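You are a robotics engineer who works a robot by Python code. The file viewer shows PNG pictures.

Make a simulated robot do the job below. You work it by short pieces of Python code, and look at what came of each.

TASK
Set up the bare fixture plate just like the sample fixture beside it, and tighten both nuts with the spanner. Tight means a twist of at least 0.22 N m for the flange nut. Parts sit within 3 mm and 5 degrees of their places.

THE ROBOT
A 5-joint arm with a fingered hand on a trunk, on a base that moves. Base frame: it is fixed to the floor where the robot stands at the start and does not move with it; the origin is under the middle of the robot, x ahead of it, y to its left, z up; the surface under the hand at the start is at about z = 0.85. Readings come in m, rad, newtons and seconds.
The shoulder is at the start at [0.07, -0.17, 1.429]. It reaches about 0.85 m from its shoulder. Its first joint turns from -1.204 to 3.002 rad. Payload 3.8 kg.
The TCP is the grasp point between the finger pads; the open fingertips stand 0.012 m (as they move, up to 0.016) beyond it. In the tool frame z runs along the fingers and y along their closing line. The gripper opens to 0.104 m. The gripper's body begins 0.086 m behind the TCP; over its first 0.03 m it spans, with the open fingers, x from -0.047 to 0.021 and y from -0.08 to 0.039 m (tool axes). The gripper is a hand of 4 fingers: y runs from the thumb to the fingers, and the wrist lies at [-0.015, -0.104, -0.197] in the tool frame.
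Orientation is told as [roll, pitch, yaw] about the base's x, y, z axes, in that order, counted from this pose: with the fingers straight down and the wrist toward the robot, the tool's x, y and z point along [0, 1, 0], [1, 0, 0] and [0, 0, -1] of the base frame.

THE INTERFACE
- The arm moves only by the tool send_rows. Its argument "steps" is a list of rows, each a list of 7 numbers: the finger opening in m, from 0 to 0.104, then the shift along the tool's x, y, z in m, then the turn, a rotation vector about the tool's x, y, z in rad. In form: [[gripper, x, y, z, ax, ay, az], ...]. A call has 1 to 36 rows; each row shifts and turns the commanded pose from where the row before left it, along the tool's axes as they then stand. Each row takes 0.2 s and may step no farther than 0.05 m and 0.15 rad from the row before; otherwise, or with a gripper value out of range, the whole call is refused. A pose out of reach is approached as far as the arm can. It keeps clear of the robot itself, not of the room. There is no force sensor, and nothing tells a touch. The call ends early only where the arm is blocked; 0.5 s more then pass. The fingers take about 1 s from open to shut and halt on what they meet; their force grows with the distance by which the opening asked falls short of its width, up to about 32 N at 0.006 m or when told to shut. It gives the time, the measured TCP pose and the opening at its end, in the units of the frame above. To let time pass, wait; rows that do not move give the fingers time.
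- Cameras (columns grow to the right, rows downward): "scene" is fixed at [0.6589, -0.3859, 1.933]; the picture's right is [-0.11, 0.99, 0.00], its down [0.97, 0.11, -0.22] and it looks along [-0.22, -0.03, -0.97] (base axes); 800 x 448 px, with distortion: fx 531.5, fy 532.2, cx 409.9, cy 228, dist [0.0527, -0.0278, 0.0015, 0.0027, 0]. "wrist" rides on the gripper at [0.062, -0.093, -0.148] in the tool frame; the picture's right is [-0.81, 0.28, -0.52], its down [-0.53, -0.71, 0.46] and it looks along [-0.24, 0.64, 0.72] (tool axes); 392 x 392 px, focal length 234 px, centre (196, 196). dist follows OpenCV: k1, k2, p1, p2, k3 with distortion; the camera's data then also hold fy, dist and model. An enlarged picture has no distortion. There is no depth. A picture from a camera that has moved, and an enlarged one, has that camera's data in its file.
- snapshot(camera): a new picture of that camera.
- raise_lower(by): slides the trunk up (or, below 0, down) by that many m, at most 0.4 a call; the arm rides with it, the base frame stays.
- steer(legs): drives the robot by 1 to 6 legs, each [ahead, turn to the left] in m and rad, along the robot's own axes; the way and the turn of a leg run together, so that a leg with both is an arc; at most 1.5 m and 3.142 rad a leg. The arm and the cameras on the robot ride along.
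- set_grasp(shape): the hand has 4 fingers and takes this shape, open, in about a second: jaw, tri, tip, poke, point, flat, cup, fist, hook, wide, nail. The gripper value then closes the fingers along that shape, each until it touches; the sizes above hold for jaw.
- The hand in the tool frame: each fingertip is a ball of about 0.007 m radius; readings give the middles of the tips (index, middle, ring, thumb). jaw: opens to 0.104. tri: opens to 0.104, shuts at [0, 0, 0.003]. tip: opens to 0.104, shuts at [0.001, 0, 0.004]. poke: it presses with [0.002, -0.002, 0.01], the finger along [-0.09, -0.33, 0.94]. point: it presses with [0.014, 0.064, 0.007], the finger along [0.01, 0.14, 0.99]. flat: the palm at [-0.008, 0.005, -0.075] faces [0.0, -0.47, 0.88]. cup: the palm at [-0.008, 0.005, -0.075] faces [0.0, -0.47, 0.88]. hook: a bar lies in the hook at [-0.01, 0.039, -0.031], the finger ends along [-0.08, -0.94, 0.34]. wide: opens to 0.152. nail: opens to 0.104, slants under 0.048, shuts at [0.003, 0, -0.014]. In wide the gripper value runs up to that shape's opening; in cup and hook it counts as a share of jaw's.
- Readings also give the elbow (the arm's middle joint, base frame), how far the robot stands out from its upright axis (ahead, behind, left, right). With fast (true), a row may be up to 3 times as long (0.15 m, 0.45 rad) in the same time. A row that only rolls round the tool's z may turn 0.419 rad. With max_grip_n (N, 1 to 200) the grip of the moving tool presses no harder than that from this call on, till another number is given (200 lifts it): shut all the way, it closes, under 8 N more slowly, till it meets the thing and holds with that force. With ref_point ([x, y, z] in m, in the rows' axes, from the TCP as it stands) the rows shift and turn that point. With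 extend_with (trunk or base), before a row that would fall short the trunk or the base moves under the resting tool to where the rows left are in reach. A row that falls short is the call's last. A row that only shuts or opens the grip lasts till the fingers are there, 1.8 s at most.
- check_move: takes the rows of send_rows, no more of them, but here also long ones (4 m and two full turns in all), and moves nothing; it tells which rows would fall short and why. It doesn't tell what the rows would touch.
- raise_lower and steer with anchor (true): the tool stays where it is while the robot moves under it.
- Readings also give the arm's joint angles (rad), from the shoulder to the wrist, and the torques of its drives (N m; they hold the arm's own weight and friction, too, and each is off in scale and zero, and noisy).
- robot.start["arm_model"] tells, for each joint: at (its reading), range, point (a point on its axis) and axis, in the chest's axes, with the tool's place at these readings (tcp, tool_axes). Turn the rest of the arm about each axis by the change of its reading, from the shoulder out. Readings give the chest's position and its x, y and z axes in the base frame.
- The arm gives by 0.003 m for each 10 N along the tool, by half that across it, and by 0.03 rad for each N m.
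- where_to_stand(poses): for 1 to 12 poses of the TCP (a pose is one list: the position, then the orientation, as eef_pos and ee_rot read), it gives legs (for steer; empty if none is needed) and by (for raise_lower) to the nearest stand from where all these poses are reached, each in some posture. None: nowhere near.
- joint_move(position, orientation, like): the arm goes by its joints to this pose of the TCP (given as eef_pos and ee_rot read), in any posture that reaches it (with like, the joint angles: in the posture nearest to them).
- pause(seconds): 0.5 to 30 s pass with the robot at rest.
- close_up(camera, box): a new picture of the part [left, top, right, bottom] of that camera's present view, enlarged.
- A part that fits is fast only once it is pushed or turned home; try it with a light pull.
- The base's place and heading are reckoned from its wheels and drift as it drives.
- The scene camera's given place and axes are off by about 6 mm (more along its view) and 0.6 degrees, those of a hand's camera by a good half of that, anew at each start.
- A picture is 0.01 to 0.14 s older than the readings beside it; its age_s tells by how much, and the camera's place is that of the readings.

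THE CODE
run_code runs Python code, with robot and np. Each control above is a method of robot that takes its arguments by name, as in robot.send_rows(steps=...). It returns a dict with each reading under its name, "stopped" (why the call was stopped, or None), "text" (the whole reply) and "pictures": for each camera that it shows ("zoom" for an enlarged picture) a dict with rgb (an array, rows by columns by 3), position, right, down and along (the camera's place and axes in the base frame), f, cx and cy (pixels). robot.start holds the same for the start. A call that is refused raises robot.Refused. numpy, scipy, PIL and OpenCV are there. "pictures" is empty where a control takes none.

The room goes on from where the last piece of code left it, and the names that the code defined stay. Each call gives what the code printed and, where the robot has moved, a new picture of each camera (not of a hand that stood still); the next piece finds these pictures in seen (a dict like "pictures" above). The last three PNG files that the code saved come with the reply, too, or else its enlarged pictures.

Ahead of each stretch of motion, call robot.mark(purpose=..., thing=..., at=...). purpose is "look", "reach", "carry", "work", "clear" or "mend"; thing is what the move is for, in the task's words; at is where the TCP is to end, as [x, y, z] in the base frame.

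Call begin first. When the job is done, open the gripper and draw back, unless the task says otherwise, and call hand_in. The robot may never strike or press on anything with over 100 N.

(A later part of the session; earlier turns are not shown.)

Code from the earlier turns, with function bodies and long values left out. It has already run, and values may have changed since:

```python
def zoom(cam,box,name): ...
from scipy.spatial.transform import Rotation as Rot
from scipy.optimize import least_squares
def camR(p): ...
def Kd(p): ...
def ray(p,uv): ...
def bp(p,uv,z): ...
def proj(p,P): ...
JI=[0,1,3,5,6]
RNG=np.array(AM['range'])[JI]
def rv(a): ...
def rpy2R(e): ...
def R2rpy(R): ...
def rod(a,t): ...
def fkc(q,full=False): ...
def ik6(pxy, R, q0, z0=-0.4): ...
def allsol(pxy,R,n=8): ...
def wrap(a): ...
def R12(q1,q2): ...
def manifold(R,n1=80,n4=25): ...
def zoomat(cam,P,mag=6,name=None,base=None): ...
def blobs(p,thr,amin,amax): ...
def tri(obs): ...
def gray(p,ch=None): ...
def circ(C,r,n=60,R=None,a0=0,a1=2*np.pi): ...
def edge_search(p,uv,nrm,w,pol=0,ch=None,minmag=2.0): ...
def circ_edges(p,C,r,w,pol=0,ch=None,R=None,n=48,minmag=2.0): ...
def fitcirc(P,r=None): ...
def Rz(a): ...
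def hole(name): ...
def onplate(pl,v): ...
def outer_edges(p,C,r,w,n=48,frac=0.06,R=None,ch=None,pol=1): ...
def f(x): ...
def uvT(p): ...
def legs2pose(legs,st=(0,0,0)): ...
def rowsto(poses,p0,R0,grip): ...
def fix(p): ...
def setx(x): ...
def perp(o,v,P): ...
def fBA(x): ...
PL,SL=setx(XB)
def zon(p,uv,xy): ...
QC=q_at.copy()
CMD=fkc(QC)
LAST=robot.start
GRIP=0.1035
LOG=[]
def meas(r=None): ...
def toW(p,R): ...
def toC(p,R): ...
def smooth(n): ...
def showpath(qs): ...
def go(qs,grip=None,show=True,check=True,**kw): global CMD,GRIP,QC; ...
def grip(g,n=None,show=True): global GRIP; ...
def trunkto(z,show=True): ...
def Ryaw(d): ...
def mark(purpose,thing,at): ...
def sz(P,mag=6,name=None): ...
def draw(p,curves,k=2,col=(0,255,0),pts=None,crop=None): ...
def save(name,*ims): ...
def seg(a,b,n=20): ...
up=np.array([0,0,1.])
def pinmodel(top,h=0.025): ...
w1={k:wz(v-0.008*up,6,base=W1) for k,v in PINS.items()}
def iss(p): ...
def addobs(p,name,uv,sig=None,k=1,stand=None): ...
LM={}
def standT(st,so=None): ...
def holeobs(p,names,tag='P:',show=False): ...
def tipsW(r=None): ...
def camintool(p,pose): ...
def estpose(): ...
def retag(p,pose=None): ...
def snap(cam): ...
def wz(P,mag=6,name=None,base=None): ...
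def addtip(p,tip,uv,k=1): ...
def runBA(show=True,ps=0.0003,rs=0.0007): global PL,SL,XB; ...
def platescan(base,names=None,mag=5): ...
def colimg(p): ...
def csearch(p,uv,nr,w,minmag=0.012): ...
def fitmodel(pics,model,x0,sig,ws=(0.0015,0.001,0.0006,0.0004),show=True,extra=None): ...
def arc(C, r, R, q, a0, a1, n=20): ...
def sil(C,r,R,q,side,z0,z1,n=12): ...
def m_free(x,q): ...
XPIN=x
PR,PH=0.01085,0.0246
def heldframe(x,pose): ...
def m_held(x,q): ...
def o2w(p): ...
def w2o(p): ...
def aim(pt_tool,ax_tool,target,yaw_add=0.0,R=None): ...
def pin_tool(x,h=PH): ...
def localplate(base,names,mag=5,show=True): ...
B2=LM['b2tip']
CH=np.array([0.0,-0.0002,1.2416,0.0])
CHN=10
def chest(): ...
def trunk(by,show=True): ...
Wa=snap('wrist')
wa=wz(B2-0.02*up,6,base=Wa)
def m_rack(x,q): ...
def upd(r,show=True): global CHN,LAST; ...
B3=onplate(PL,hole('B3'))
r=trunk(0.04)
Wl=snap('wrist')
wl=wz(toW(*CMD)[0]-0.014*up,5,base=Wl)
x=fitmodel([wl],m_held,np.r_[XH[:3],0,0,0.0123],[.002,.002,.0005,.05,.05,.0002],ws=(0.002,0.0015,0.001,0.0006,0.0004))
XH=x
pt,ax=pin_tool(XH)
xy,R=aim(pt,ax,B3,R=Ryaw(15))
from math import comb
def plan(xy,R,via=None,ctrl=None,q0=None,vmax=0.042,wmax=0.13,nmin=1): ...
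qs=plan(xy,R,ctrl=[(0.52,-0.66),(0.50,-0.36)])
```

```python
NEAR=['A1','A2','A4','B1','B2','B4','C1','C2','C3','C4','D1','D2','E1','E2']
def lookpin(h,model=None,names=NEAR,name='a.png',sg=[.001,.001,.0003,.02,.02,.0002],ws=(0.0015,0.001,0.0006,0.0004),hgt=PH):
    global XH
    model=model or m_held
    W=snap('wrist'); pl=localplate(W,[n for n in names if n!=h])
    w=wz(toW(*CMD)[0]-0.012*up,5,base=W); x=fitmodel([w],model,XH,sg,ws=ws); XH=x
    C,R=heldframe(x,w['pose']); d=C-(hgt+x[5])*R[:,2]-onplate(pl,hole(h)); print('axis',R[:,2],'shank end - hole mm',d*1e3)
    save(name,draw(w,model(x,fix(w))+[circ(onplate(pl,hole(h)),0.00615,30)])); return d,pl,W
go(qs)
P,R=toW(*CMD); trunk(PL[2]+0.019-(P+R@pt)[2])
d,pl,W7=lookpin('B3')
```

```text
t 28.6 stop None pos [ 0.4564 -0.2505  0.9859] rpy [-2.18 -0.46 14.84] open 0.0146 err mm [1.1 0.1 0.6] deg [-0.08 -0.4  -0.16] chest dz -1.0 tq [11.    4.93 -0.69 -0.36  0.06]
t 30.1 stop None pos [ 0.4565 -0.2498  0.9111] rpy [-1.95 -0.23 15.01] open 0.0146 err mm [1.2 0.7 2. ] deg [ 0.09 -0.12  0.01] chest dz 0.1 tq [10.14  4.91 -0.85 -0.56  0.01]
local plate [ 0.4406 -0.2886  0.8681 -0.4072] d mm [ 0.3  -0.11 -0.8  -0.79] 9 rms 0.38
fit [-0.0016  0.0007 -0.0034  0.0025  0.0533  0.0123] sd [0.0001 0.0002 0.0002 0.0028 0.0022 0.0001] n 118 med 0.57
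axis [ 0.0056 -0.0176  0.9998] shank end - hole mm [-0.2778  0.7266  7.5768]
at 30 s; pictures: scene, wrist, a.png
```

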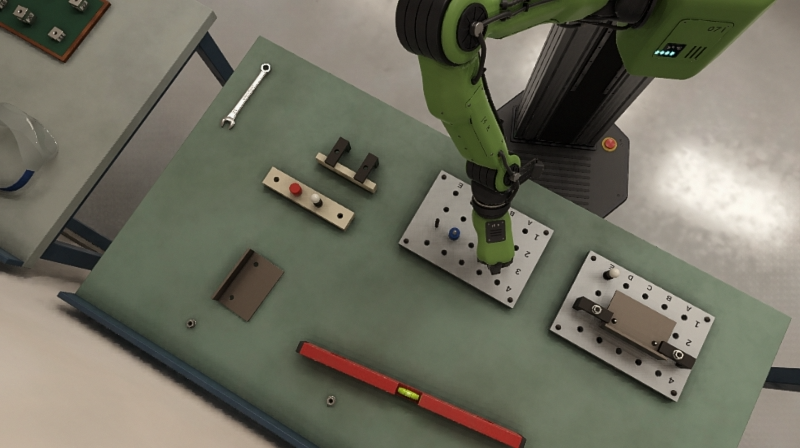

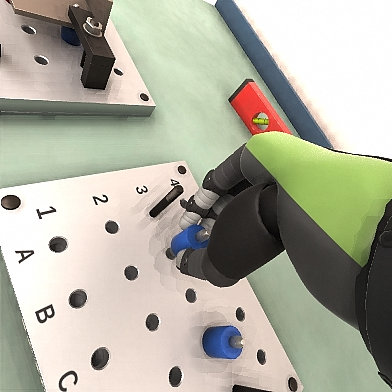

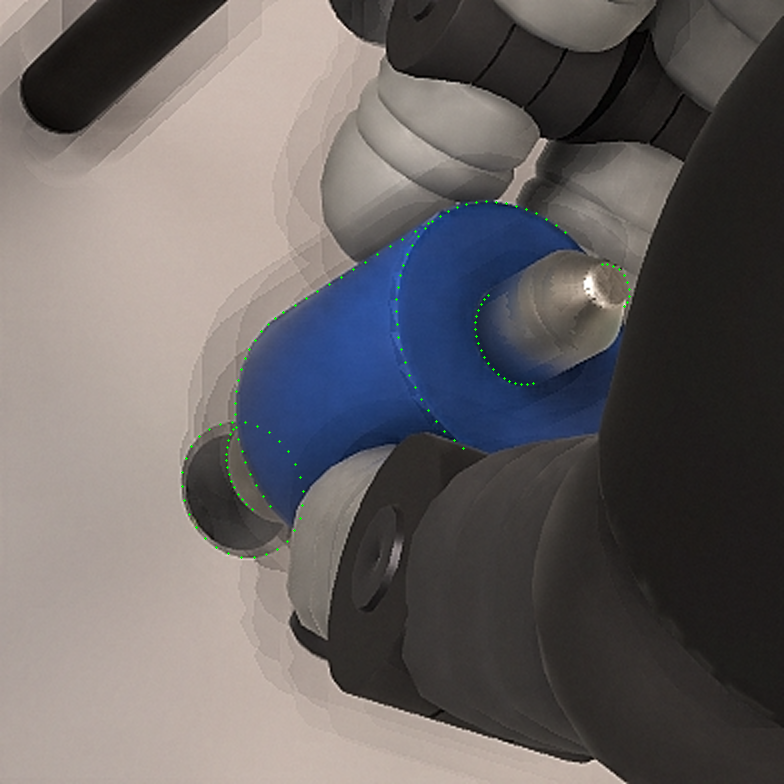

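```python
pt,ax=pin_tool(XH); xy,R=aim(pt,ax,onplate(pl,hole('B3'))); go(plan(xy,R,nmin=1))
P,R=toW(*CMD); by=pl[2]-0.0012-(P+R@pt)[2]; print(by); r=trunk(by)
def seated(h,model=None,names=NEAR,hgt=PH,nc=5):
    model=model or m_held
    W=snap('wrist'); pl=localplate(W,[n for n in names if n!=h])
    w=wz(toW(*CMD)[0]-0.012*up,5,base=W); x=fitmodel([w],lambda x,q:model(x,q)[:nc],XH,[.001,.001,.001,.02,.02,.0002],ws=(0.0015,0.001,0.0006,0.0004))
    C,R=heldframe(x,w['pose']); d=C-hgt*R[:,2]-onplate(pl,hole(h)); print('axis',R[:,2],'shoulder - hole mm',d*1e3)
    save('a.png',draw(w,[circ(onplate(pl,hole(h)),PR,30)])); return d
d=seated('B3')
```

```text
t 30.6 stop None pos [ 0.4558 -0.2496  0.9082] rpy [-2.81 -0.06 15.13] open 0.0146 err mm [0.3 1.  0.2] deg [0.22 0.15 0.12] chest dz 0.1 tq [10.18  5.62 -0.6  -0.53  0.13]
-0.019994863211999614
t 31.6 stop None pos [ 0.4554 -0.2501  0.889 ] rpy [-2.92 -0.11 14.95] open 0.0143 err mm [-0.2  0.5  1. ] deg [ 0.12  0.06 -0.05] chest dz 2.0 tq [ 9.62  4.61  0.03 -0.09 -0.01]
local plate [ 0.4406 -0.2878  0.8684 -0.4063] d mm [ 0.23  0.76 -0.51  0.1 ] 7 rms 0.33
fit [-0.0015  0.001  -0.0037 -0.0592  0.1022  0.0123] sd [0.0002 0.0003 0.0005 0.0043 0.0036 0.0002] n 64 med 0.61
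axis [-0.0467 -0.0632  0.9969] shoulder - hole mm [ 1.6415  0.9356 -1.1357]
at 32 s; pictures: scene, wrist, a.png
```

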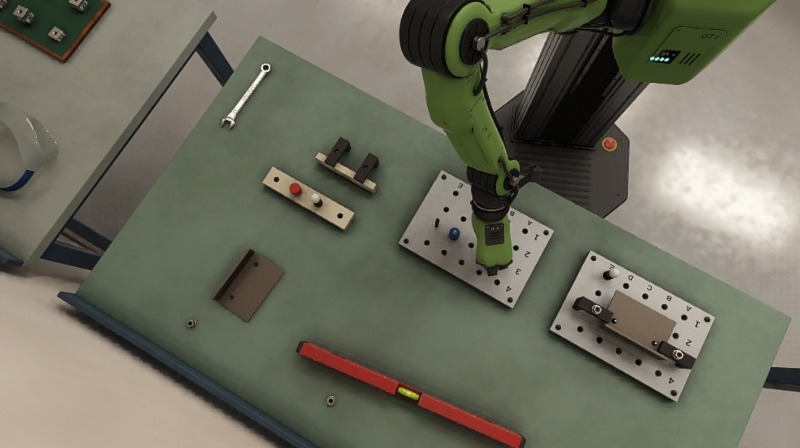

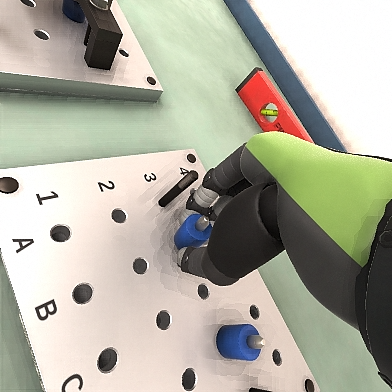

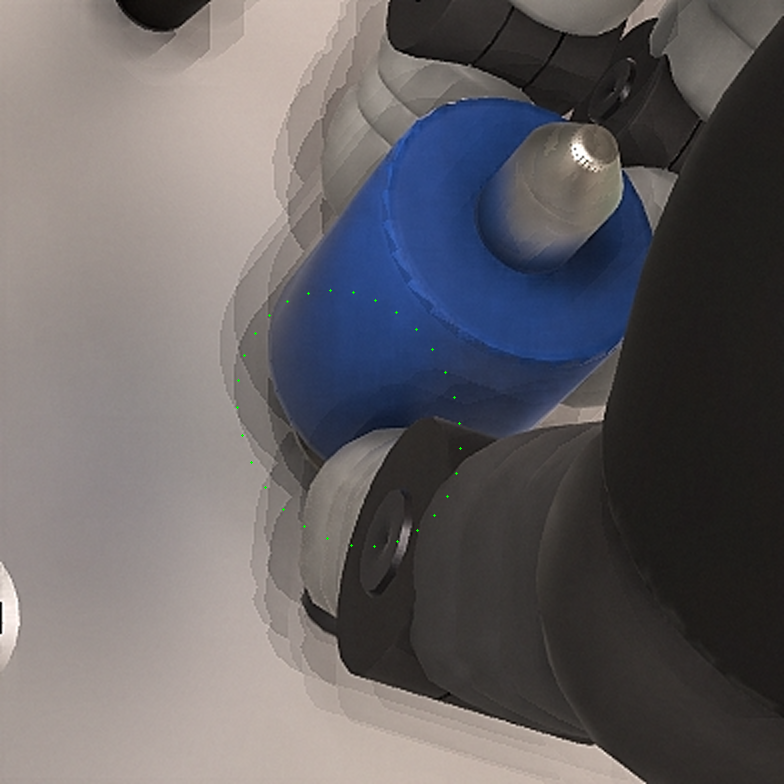

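```python
W8=snap('wrist'); pl8=localplate(W8,[n for n in NEAR]); w8=wz(toW(*CMD)[0]-0.006*up,4.5,base=W8); print(LAST['fingertips'])
w8o=wz(toW(*CMD)[0]-0.012*up,5,base=W8)
def m_jam(x,q):
    C,R=heldframe(x,q['pose']); a=R[:,2]
    return [arc(C,PR,R,q,-150,90,44),arc(C-PH*a,PR,R,q,-85,0,20),sil(C,PR,R,q,-1,-PH+.002,-.002),sil(C,PR,R,q,1,-0.014,-.002),arc(C,XPIN[5],R,q,-80,80),arc(C+XPIN[6]*a,XPIN[7],R,q,100,260,10)]
q=fix(w8o)
def f0(x):
    C,R=heldframe(x,q['pose']); a=R[:,2]
    r=list(proj(q,C+0.012*a)-np.array([595,150])/2)
    for uv,h in [((384,200),0),((460,99),0),((570,362),0),((440,318),0),((270,355),PH),((300,445),PH),((280,290),PH)]:
        r.append(np.min(np.linalg.norm(proj(q,circ(C-h*a,PR,720,R))-np.array(uv)/2,axis=1)))
    return r
s=least_squares(f0,[0,0.004,-0.009,0.1,0,0],x_scale=[.001]*3+[.03]*3,diff_step=None); print(s.x,s.fun)
x=fitmodel([w8,w8o],m_jam,s.x,[.002,.002,.002,.05,.05,.001],ws=(0.001,0.0006,0.0004)); XJ=x
C,R=heldframe(x,w8['pose']); print('axis',R[:,2],'shoulder - hole mm',(C-PH*R[:,2]-onplate(pl8,hole('B3')))*1e3,'end',(C-(PH+.0123)*R[:,2]-onplate(pl8,hole('B3')))*1e3)
save('a.png',draw(w8,m_jam(x,fix(w8))+[circ(onplate(pl8,hole('B3')),0.00615,30)]))
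```

```text
local plate [ 0.4406 -0.2878  0.8684 -0.4063] d mm [ 0.23  0.76 -0.51  0.11] 7 rms 0.33
[[0.0089, 0.0148, 0.0043], [-0.0102, 0.0094, 0.0013], [-0.0251, -0.0053, -0.067], [-0.0009, -0.0153, 0.0015]]
[ 0.0052  0.0022 -0.0137  0.0382 -0.1377  0.    ] [-0.0285 -0.9708  0.102   0.6029  0.9132  0.1378  2.0565  1.9619  0.704 ]
fit [ 0.0054  0.0022 -0.014   0.0556 -0.1398  0.    ] sd [0.0001 0.0001 0.0002 0.0027 0.0018 0.001 ] n 242 med 0.44
axis [0.0015 0.1989 0.98  ] shoulder - hole mm [-0.3915  1.9637  9.233 ] end [-0.4099 -0.483  -2.8212]
at 32 s; pictures: a.png
```

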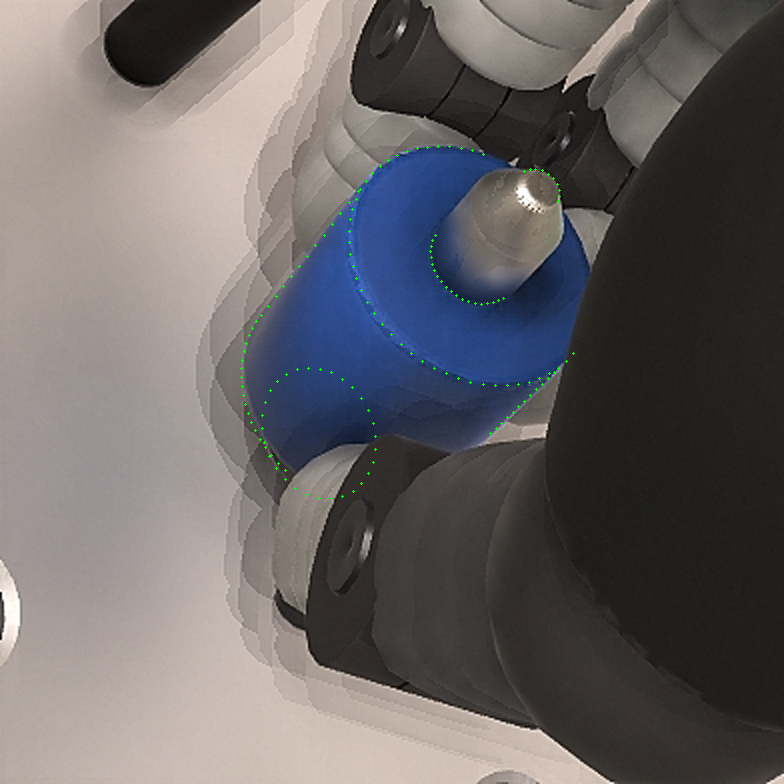

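```python
def ikf(fun,q0):
    s=least_squares(lambda q:fun(*toW(*fkc(q))),np.clip(q0,RNG[:,0]+1e-4,RNG[:,1]-1e-4),bounds=(RNG[:,0],RNG[:,1]),xtol=1e-11,max_nfev=100); return s.x,s.fun
pe,ax=pin_tool(XJ,PH+0.0123); P,R=toW(*CMD); E=P+R@pe; a0=R@ax; print(E,a0)
Et=np.r_[onplate(pl8,hole('B3'))[:2],E[2]]
for lam in (0.0,0.002,0.005):
    q=QC; qs=[]
    for s_ in np.linspace(0,1,5)[1:]:
        at=a0+(up-a0)*s_; e_=E+(Et-E)*s_
        q,res=ikf(lambda p,Rr:np.r_[p+Rr@pe-e_,0.04*np.cross(Rr@ax,at),lam*(R2rpy(Rr)[2]-R2rpy(R)[2])],q); qs.append(q)
    print(lam,res); showpath(qs)
```

```text
[ 0.456  -0.2515  0.8655] [0.0015 0.1989 0.98  ]
0.0 [-0.  0.  0. -0. -0.  0. -0.]
   [ 0.455 -0.252  0.888] [-0.5 -1.8  8.8] [-0.79  2.44  2.3  -0.59  2.32]
   [ 0.455 -0.252  0.888] [ 2.3 -2.8  3.7] [-0.8   2.42  2.31 -0.63  2.4 ]
   [ 0.455 -0.253  0.888] [ 5.2 -3.2 -0.7] [-0.8   2.39  2.31 -0.65  2.46]
   [ 0.455 -0.254  0.888] [ 8.  -3.2 -4.5] [-0.8   2.37  2.32 -0.66  2.51]
0.002 [-0.     -0.      0.      0.     -0.0001  0.     -0.0007]
   [ 0.455 -0.252  0.888] [-0.5 -1.7  9.1] [-0.79  2.44  2.29 -0.58  2.31]
   [ 0.455 -0.252  0.888] [ 2.3 -2.6  4.1] [-0.79  2.41  2.31 -0.62  2.39]
   [ 0.455 -0.253  0.888] [ 5.1 -3.  -0.2] [-0.8   2.39  2.31 -0.64  2.45]
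   [ 0.455 -0.254  0.888] [ 8.  -3.  -3.8] [-0.79  2.36  2.31 -0.65  2.5 ]
0.005 [-0.0001 -0.0001  0.0001  0.0002 -0.0006  0.     -0.0014]
   [ 0.455 -0.252  0.888] [-0.5 -1.3 10.4] [-0.79  2.43  2.28 -0.55  2.29]
   [ 0.455 -0.253  0.888] [ 2.1 -2.   6.2] [-0.79  2.41  2.29 -0.57  2.35]
   [ 0.455 -0.253  0.888] [ 4.9 -2.3  2.4] [-0.79  2.38  2.29 -0.58  2.4 ]
   [ 0.455 -0.254  0.888] [ 7.7 -2.3 -1. ] [-0.78  2.35  2.29 -0.59  2.45]
at 32 s; pictures: none, as the robot has not moved
```

```python
mark('mend','second blue locating pin',[0.455,-0.254,0.882])
q=QC; qs=[]
for s_ in smooth(6):
    at=a0+(up-a0)*s_; e_=E+(Et-E)*s_
    q,res=ikf(lambda p,Rr:np.r_[p+Rr@pe-e_,0.04*np.cross(Rr@ax,at),0.002*(R2rpy(Rr)[2]-R2rpy(R)[2])],q); qs.append(q)
r=go(qs); print(r['fingertips'])
def lookjam(h,x0,name='a.png'):
    W=snap('wrist'); pl=localplate(W,[n for n in NEAR]); w=wz(toW(*CMD)[0]-0.006*up,4.5,base=W)
    x=fitmodel([w],m_jam,x0,[.002,.002,.002,.05,.05,.001],ws=(0.002,0.0015,0.001,0.0006,0.0004))
    C,R=heldframe(x,w['pose']); H=onplate(pl,hole(h)); print('axis',R[:,2],'shoulder - hole mm',(C-PH*R[:,2]-H)*1e3,'end',(C-(PH+.0123)*R[:,2]-H)*1e3)
    save(name,draw(w,m_jam(x,fix(w))+[circ(H,0.00615,30)])); return x,pl
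XJ,pl8=lookjam('B3',XJ)
```

```text
t 33.2 stop None pos [ 0.4552 -0.2538  0.8875] rpy [ 8.08 -3.15 -3.9 ] open 0.0143 err mm [ 0.3  0.5 -0.3] deg [ 0.12 -0.14 -0.04] chest dz -1.5 tq [ 9.29  6.31  0.48 -0.14  0.11]
[[0.0089, 0.0148, 0.0043], [-0.009, 0.0098, 0.0026], [-0.0251, -0.0053, -0.067], [-0.0009, -0.0153, 0.0015]]
local plate [ 0.4404 -0.288   0.8689 -0.4057] d mm [0.04 0.56 0.06 0.74] 7 rms 0.52
fit [ 0.0058  0.0012 -0.0135  0.0143 -0.1548  0.    ] sd [0.0001 0.0002 0.0003 0.0036 0.0024 0.001 ] n 124 med 0.52
axis [-0.0374  0.0185  0.9991] shoulder - hole mm [0.3224 0.3419 8.441 ] end [ 0.7819  0.1139 -3.8483]
at 33 s; pictures: scene, wrist, a.png
```

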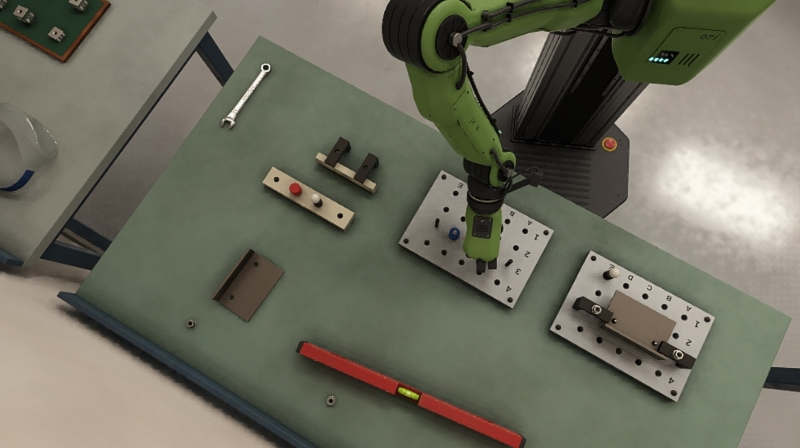

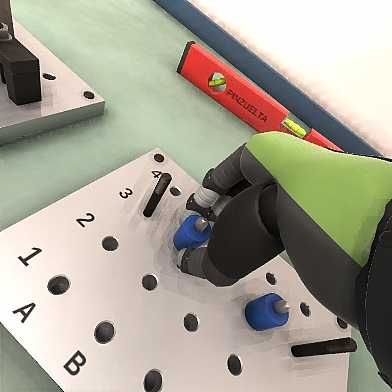

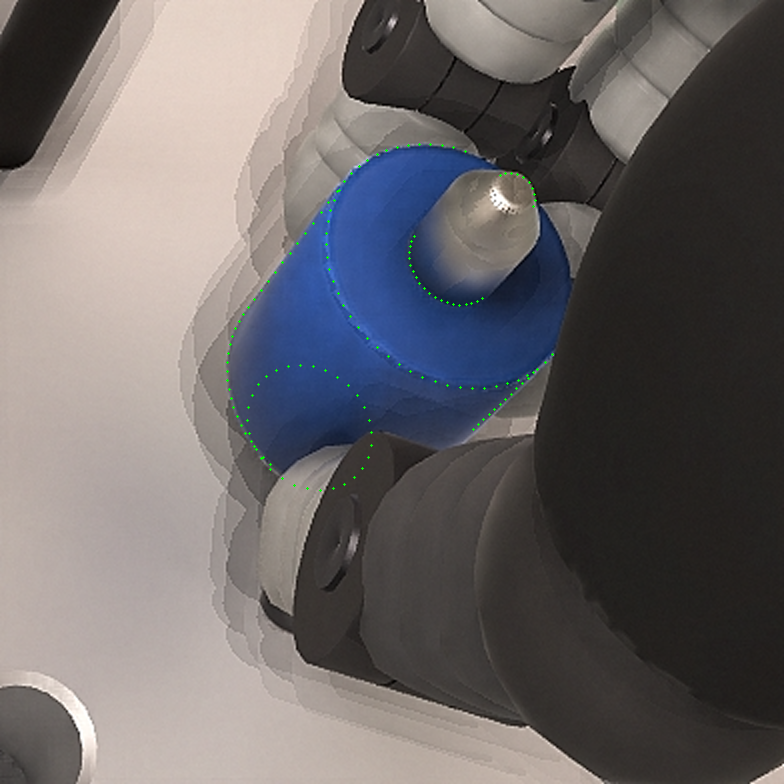

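```python
r=trunk(-0.005); print(r['fingertips'])
XJ,pl8=lookjam('B3',XJ)
```

```text
t 34.0 stop None pos [ 0.4551 -0.2548  0.8837] rpy [ 7.96 -3.09 -3.78] open 0.0147 err mm [ 0.3 -0.5  0.9] deg [ 0.01 -0.07  0.07] chest dz 0.9 tq [10.01  5.37  0.13 -0.17  0.04]
[[0.0079, 0.0147, 0.0043], [-0.009, 0.0098, 0.0026], [-0.0251, -0.0053, -0.067], [-0.0009, -0.0153, 0.0015]]
local plate [ 0.4404 -0.2875  0.8685 -0.407 ] d mm [ 0.06  1.01 -0.38 -0.54] 7 rms 0.26
fit [ 0.006   0.0013 -0.0138  0.0214 -0.1483  0.    ] sd [0.0001 0.0002 0.0003 0.0034 0.0024 0.001 ] n 124 med 0.43
axis [-0.0307  0.0117  0.9995] shoulder - hole mm [0.1725 0.1516 4.2419] end [ 0.5499  0.0079 -8.0514]
at 34 s; pictures: scene, wrist, a.png
```

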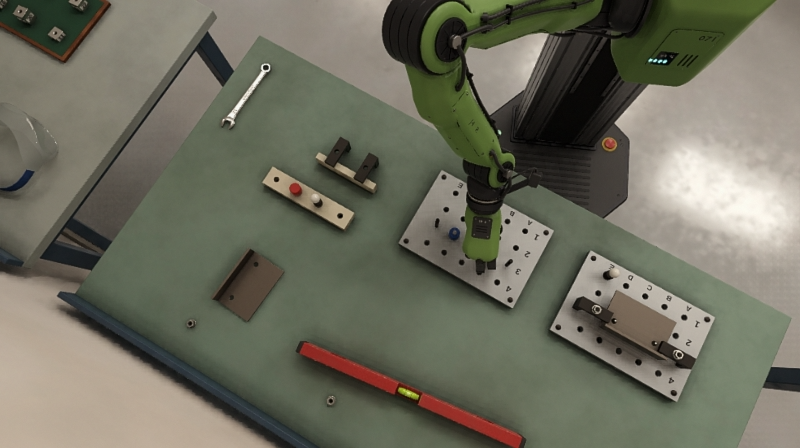

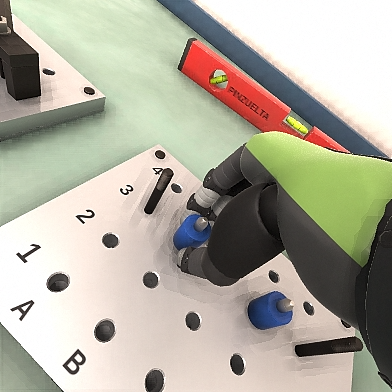

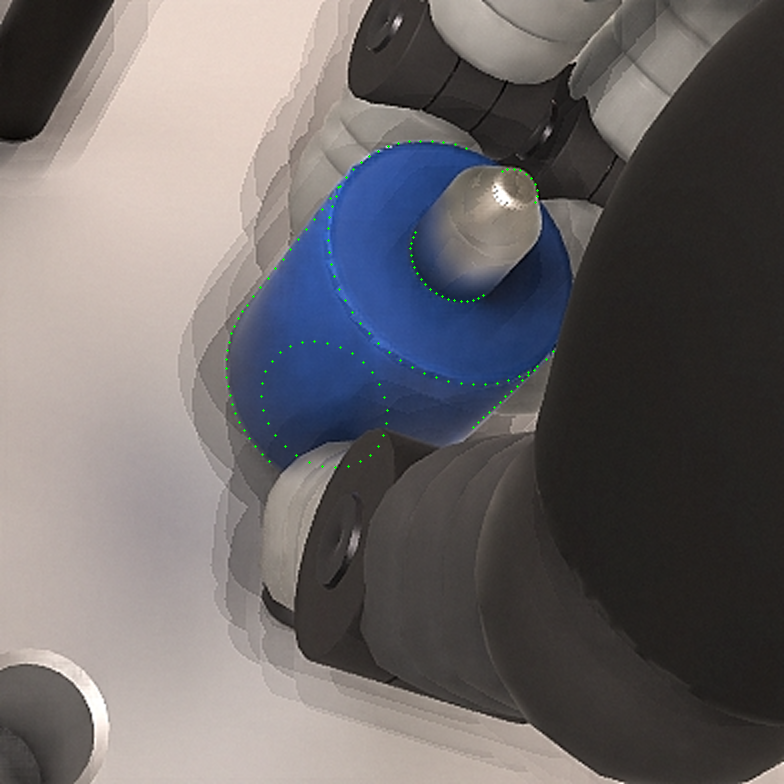

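```python
mark('clear','second blue locating pin',toW(*CMD)[0]+[0,0,0.06])
grip(0.036)
x0=XJ.copy(); x0[:3]+=0.0042*rv([XJ[3],XJ[4],0])[:,2]
XJ2,pl8=lookjam('B3',x0)
```

```text
t 35.5 stop None pos [ 0.4549 -0.2547  0.8838] rpy [ 7.96 -3.09 -3.78] open 0.0362 err mm [ 0.1 -0.4  1. ] deg [ 0.01 -0.07  0.07] chest dz 1.0 tq [10.04  6.04 -0.45 -0.46  0.06]
   tips [[0.0074, 0.025, 0.004], [-0.0093, 0.0251, 0.0042], [-0.0251, -0.0071, -0.0554], [-0.0003, -0.0263, 0.0027]]
local plate [ 0.4405 -0.2876  0.8683 -0.4068] d mm [ 0.16  0.93 -0.55 -0.37] 7 rms 0.26
fit [ 0.0051  0.0019 -0.0092  0.0527 -0.135   0.    ] sd [0.0001 0.0002 0.0003 0.0034 0.0024 0.001 ] n 124 med 0.36
axis [-0.0005 -0.0036  1.    ] shoulder - hole mm [ 0.1589  0.3451 -0.2491] end [  0.1647   0.3897 -12.549 ]
at 36 s; pictures: scene, wrist, a.png
```

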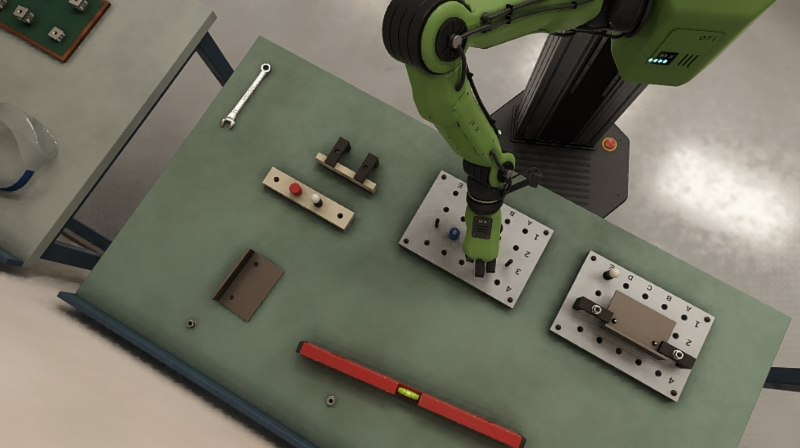

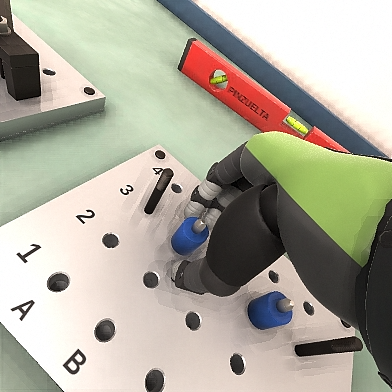

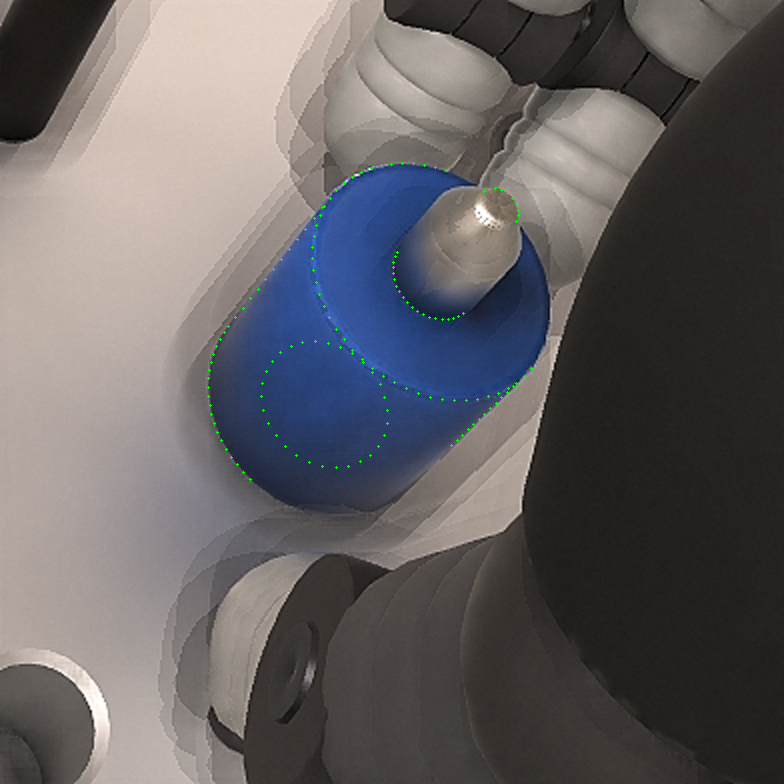

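```python
runBA(ps=0.0006,rs=0.001)
BP=(LM['b1tip']+LM['redtop'])/2; BP[2]=0.869; print(BP)
qs=plan(BP,Ryaw(20),via=[0.47,-0.45]); zs=[toW(*fkc(q))[0] for q in qs]
by=0.945-min(z[2] for z in zs); print(by,zs[-1][2]+by)
trunk(by)
mark('reach','ball-headed stop pin',[BP[0],BP[1],0.884])
go(qs,0.04)
Wb=snap('wrist'); wb=wz(BP+0.022*up,4.5,base=Wb); sb=sz(BP+0.02*up,10)
save('a.png',draw(wb,[circ(BP,0.009,20),circ(BP+0.016*up,0.009,20),BP+0.04*up]))
wr_=wz(LM['redtop']-0.012*up,5,base=Wb)
```

```text
{'sr': array([-0.0083, -0.0051,  0.0054]), 'sp': array([-0.0051,  0.0088, -0.007 ]), 'wr': array([-0.0006, -0.0016, -0.0028]), 'wp': array([ 0.0011,  0.0014, -0.0009])} 
PL [ 0.4396 -0.2876  0.8698 -0.4068] sd [0.0011 0.0006 0.0014 0.0015] wp sd [0.0005 0.0006 0.0017] SO {0: array([0., 0., 0.])}
worst [('b1top', False, 0.84), ('rk2', True, 0.77), ('c1b', False, 0.46), ('b1tip', False, 0.43), ('rk2', False, 0.38)] pose noise mm [0.6, 1.6, 0.77, 0.62, 0.67, 0.56, 0.37, 0.85, 0.47, 0.45, 0.21]
[ 0.389  -0.6072  0.869 ]
0.138565058238869 0.9451983339426984
t 37.6 stop None pos [ 0.455  -0.2548  1.0206] rpy [ 7.96 -3.09 -3.78] open 0.0363 err mm [ 0.2 -0.5 -0.7] deg [ 0.01 -0.07  0.07] chest dz -0.6 tq [10.42  6.28 -0.18 -0.47  0.11]
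t 40.4 stop None pos [ 0.3897 -0.6064  0.9457] rpy [ 0.17  0.06 20.23] open 0.0364 err mm [0.7 0.8 0.5] deg [0.14 0.11 0.23] chest dz -0.5 tq [ 5.57 10.9  -2.45  0.06  0.11]
at 40 s; pictures: scene, wrist, a.png
```

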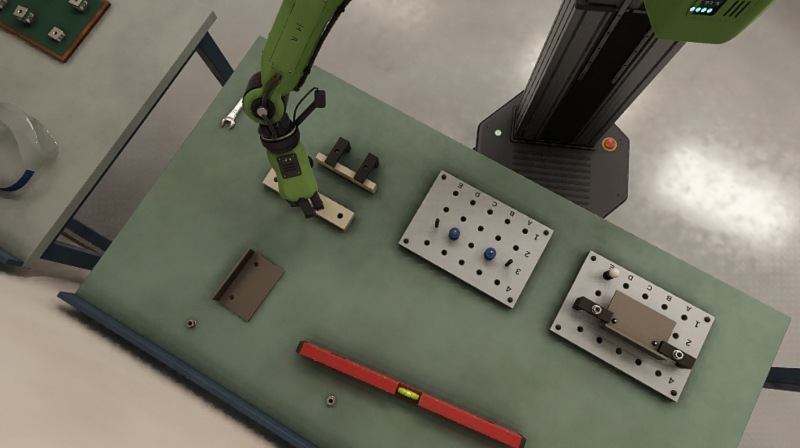

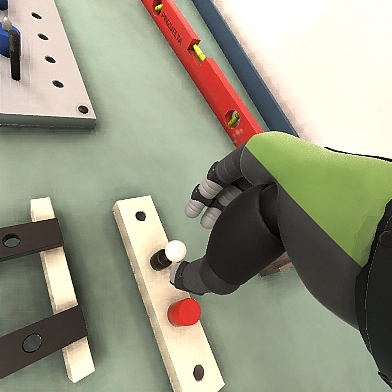

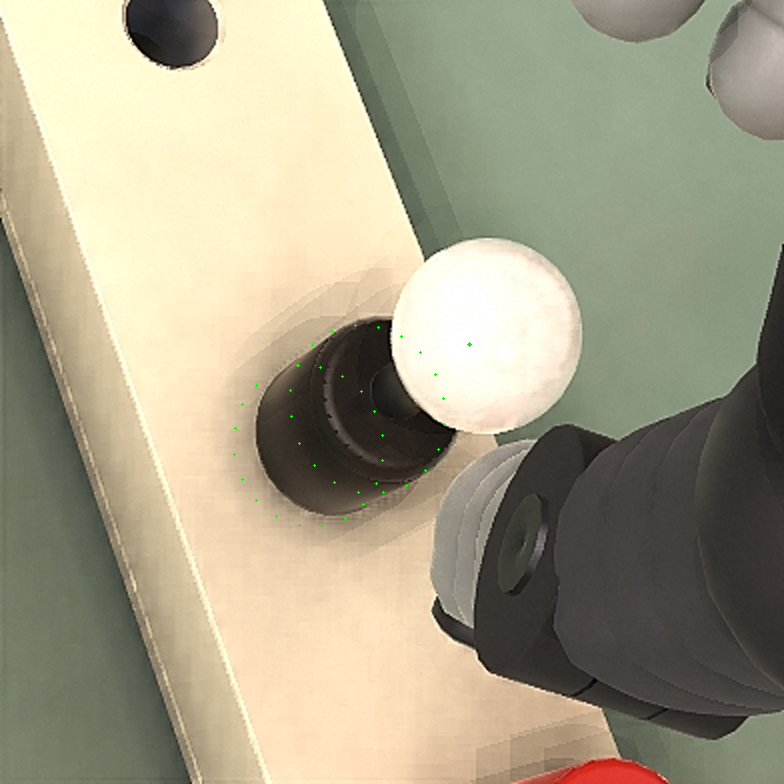

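```python
def sphsil(C,r,q,a0=0,a1=360,n=30,ref=None):
    v=q['position']-C; d=np.linalg.norm(v); v/=d; e1=np.array(q['right'])-v*(v@q['right']); e1/=np.linalg.norm(e1); e2=np.cross(e1,v); 
    if e2@q['down']<0: e2=-e2
    t=np.radians(np.linspace(a0,a1,n)); return C+v*r*r/d+r*np.sqrt(1-r*r/d/d)*(np.outer(np.cos(t),e1)+np.outer(np.sin(t),e2))
def m_ballfree(x,q):
    B=x[:3]; R=np.eye(3); r=x[3]
    return [arc(B,r,R,q,-85,85),sil(B,r,R,q,1,0.001,0.015),sil(B,r,R,q,-1,0.001,0.015),sphsil(B+x[4]*up,x[5],q,100,380)]
x=fitmodel([wb,w1['ball']],m_ballfree,np.r_[BP+[0.001,-0.0005,0.001],0.008,0.04,0.008],[.002,.002,.0007,.001,.002,.001],ws=(0.002,0.0015,0.001,0.0006,0.0004)); XBALL=x
print(x[:3]-toW(*CMD)[0])
save('a.png',draw(wb,m_ballfree(x,fix(wb))+[circ(x[:3]+0.018*up,x[3],24)]),draw(w1['ball'],m_ballfree(x,fix(w1['ball']))+[circ(x[:3]+0.018*up,x[3],24)]))
wc1=wz(LM['c1h'],4,base=Wb); wc2=wz(LM['c1h']+[-0.025,-0.055,0],3,base=Wb); save('b.png',draw(wc1,[]),draw(wc2,[]))
```

```text
fit [ 0.3894 -0.6074  0.8725  0.0088  0.0377  0.0094] sd [0.     0.     0.0002 0.     0.0002 0.    ] n 152 med 0.52
[ 0.0004 -0.0002 -0.0727]
at 40 s; pictures: a.png, b.png
```

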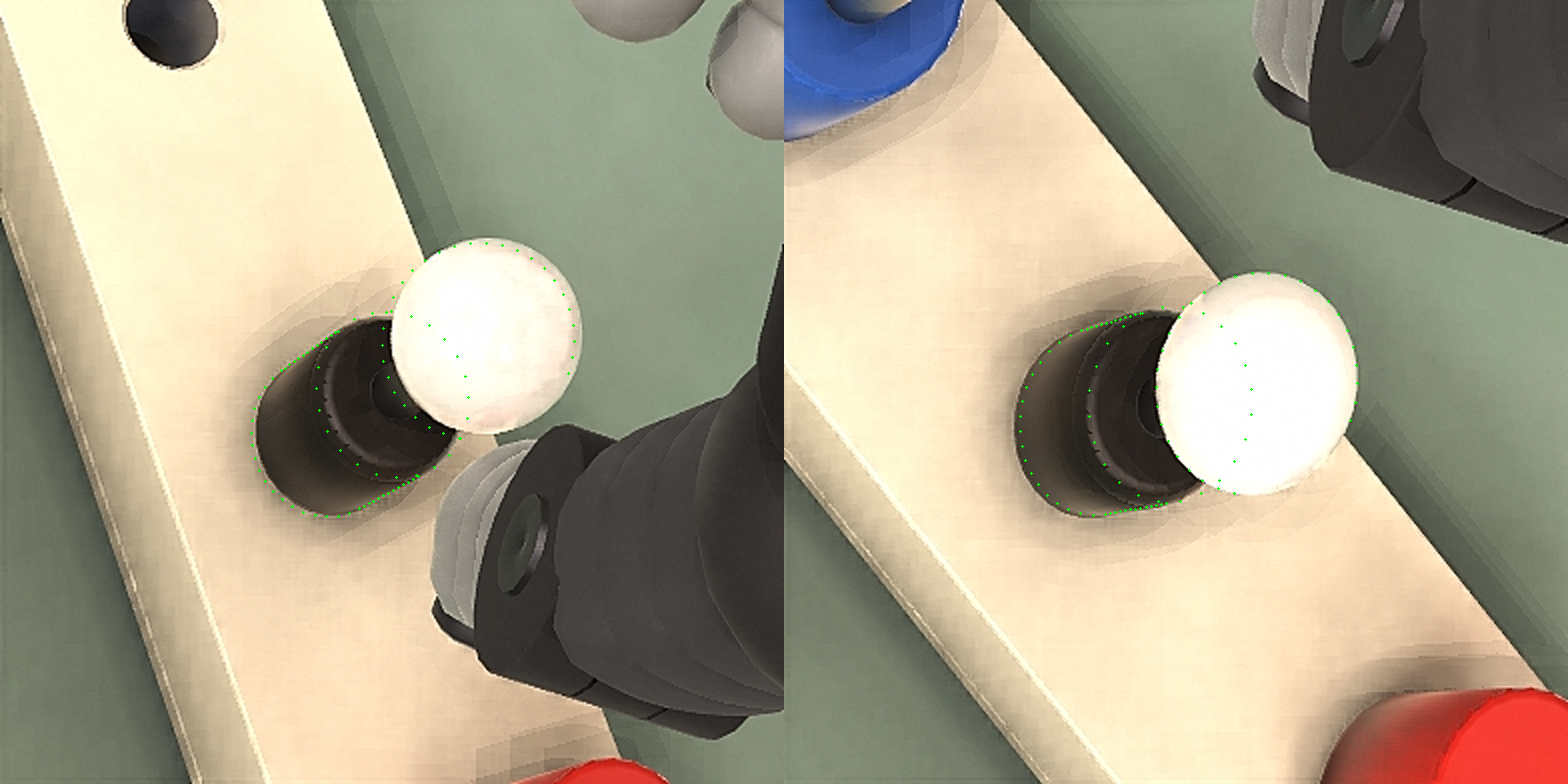

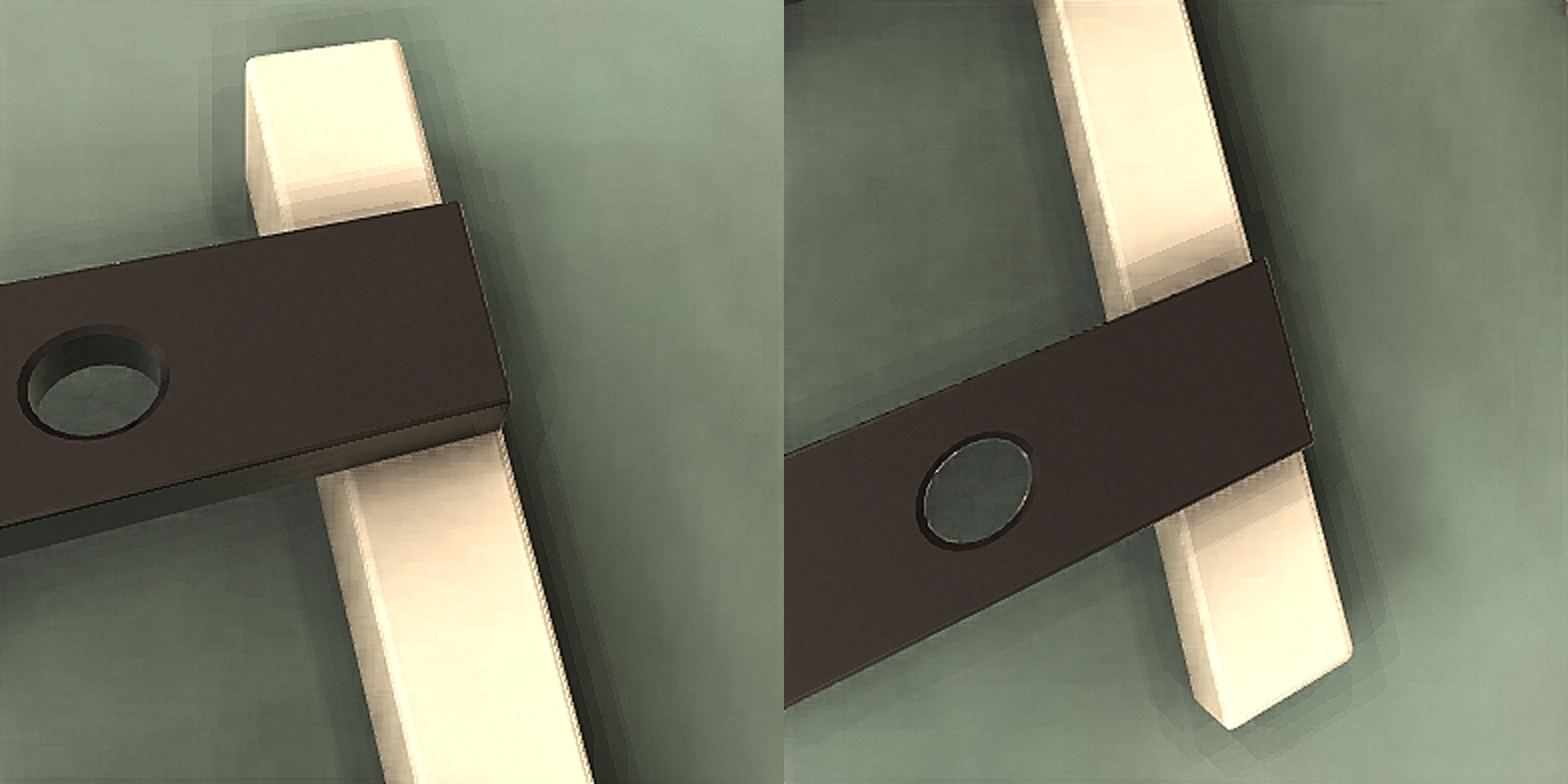

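```python
trunkto(0.8855)
Wb2=snap('wrist'); wb2=wz(BP+0.02*up,4,base=Wb2)
x=fitmodel([wb2],lambda x,q:m_ballfree(x,q)[:3]+[sphsil(x[:3]+x[4]*up,x[5],q,120,300)],np.r_[0.390,-0.6078,0.8698,0.0088,0.04,0.009],[.002,.002,.0002,.001,.002,.001],ws=(0.002,0.0015,0.001,0.0006,0.0004)); XBALL=x
print(x[:3]-toW(*CMD)[0])
r=grip(0.0,22)
Wb3=snap('wrist'); wb3=wz(BP+0.02*up,4,base=Wb3)
save('a.png',draw(wb2,m_ballfree(x,fix(wb2))),draw(wb3,m_ballfree(x,fix(wb3))))
```

```text
t 41.7 stop None pos [ 0.3896 -0.6074  0.8848] rpy [ 0.17  0.17 20.23] open 0.0364 err mm [ 0.6 -0.2 -0.7] deg [0.1  0.22 0.23] chest dz 0.1 tq [ 5.72  9.84 -2.34  0.03  0.02]
fit [ 0.3899 -0.6073  0.8698  0.0087  0.0391  0.0093] sd [0.0002 0.     0.0002 0.     0.0001 0.    ] n 80 med 0.31
[ 0.0009 -0.0001 -0.0157]
t 43.4 stop None pos [ 0.3885 -0.607   0.885 ] rpy [ 0.17  0.17 20.23] open 0.0116 err mm [-0.5  0.2 -0.5] deg [0.1  0.22 0.23] chest dz -0.0 tq [ 6.06 10.27 -2.75  0.1   0.07]
   tips [[0.0091, 0.0104, 0.0032], [-0.0088, 0.013, 0.0041], [-0.0253, -0.0068, -0.0608], [0.0008, -0.011, 0.0019]]
at 43 s; pictures: scene, wrist, a.png
```

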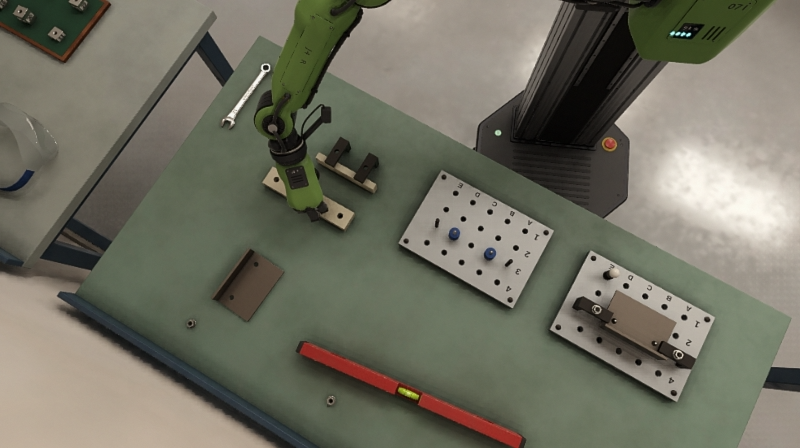

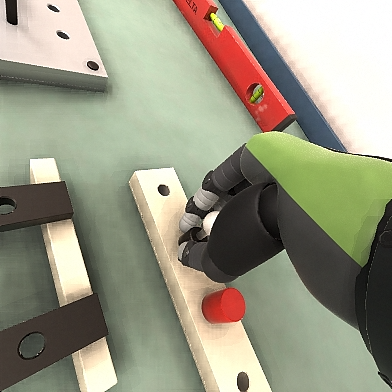

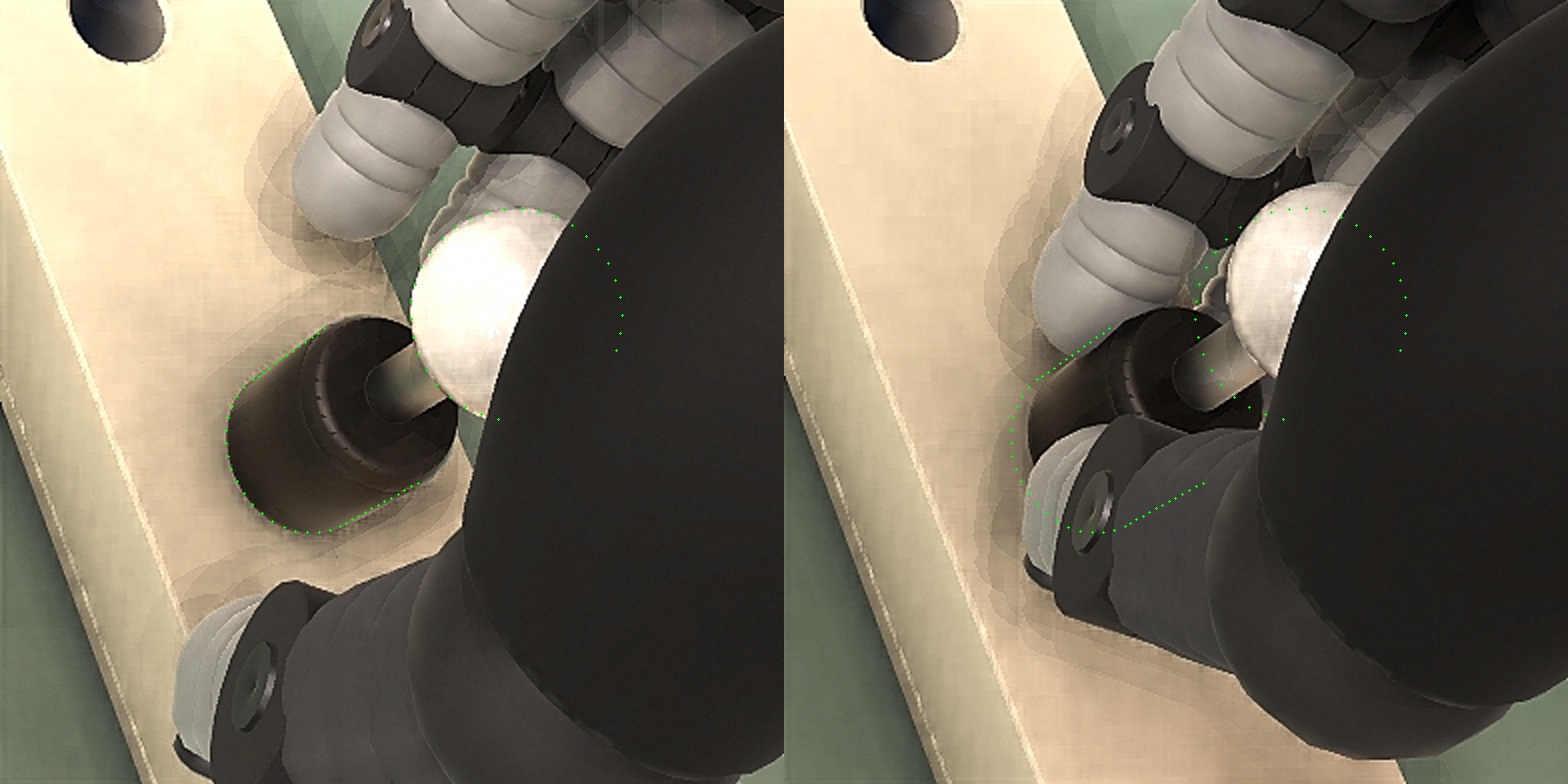

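```python
E1=onplate(PL,hole('E1')); mark('carry','ball-headed stop pin',E1+[0,0,0.016])
qs=plan(E1,Ryaw(52),via=[0.365,-0.46]); ps=np.array([toW(*fkc(q))[0] for q in qs]); by=0.945-ps[:,2].min(); print(by); showpath(qs)
r=trunk(by); print(r['fingertips'])
Wl=snap('wrist'); wl=wz(toW(*CMD)[0]-0.0*up,4.5,base=Wl)
save('a.png',draw(wl,[]))
```

```text
0.12676477976620903
   [ 0.387 -0.592  0.874] [ 0.   0.  21.6] [-0.92  1.72  1.16  0.64  1.42]
   [ 0.383 -0.563  0.856] [-0.   0.  24.7] [-0.93  1.71  1.26  0.57  1.37]
   [ 0.377 -0.524  0.839] [-0.   0.  28.8] [-0.95  1.7   1.38  0.49  1.3 ]
   [ 0.369 -0.482  0.826] [-0.   0.  33.5] [-0.96  1.71  1.51  0.4   1.23]
   [ 0.361 -0.439  0.82 ] [-0.   0.  38.5] [-0.98  1.72  1.64  0.32  1.16]
   [ 0.352 -0.399  0.818] [-0.   0.  43.2] [-0.99  1.74  1.76  0.25  1.11]
   [ 0.344 -0.366  0.821] [-0.   0.  47.3] [-1.    1.77  1.85  0.18  1.07]
   [ 0.338 -0.342  0.825] [-0.   0.  50.4] [-1.01  1.79  1.93  0.14  1.05]
   [ 0.334 -0.329  0.827] [ 0. -0. 52.] [-1.01  1.8   1.96  0.12  1.04]
t 45.4 stop None pos [ 0.3869 -0.6063  1.011 ] rpy [ 0.17  0.17 20.11] open 0.011 err mm [-2.2  0.9 -1.3] deg [0.1  0.22 0.11] chest dz 0.6 tq [ 6.57 11.01 -2.98  0.24  0.11]
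[[0.0093, 0.0099, 0.0034], [-0.0088, 0.013, 0.0041], [-0.0255, -0.0045, -0.0665], [-0.0001, -0.0115, 0.0023]]
at 45 s; pictures: scene, wrist, a.png
```

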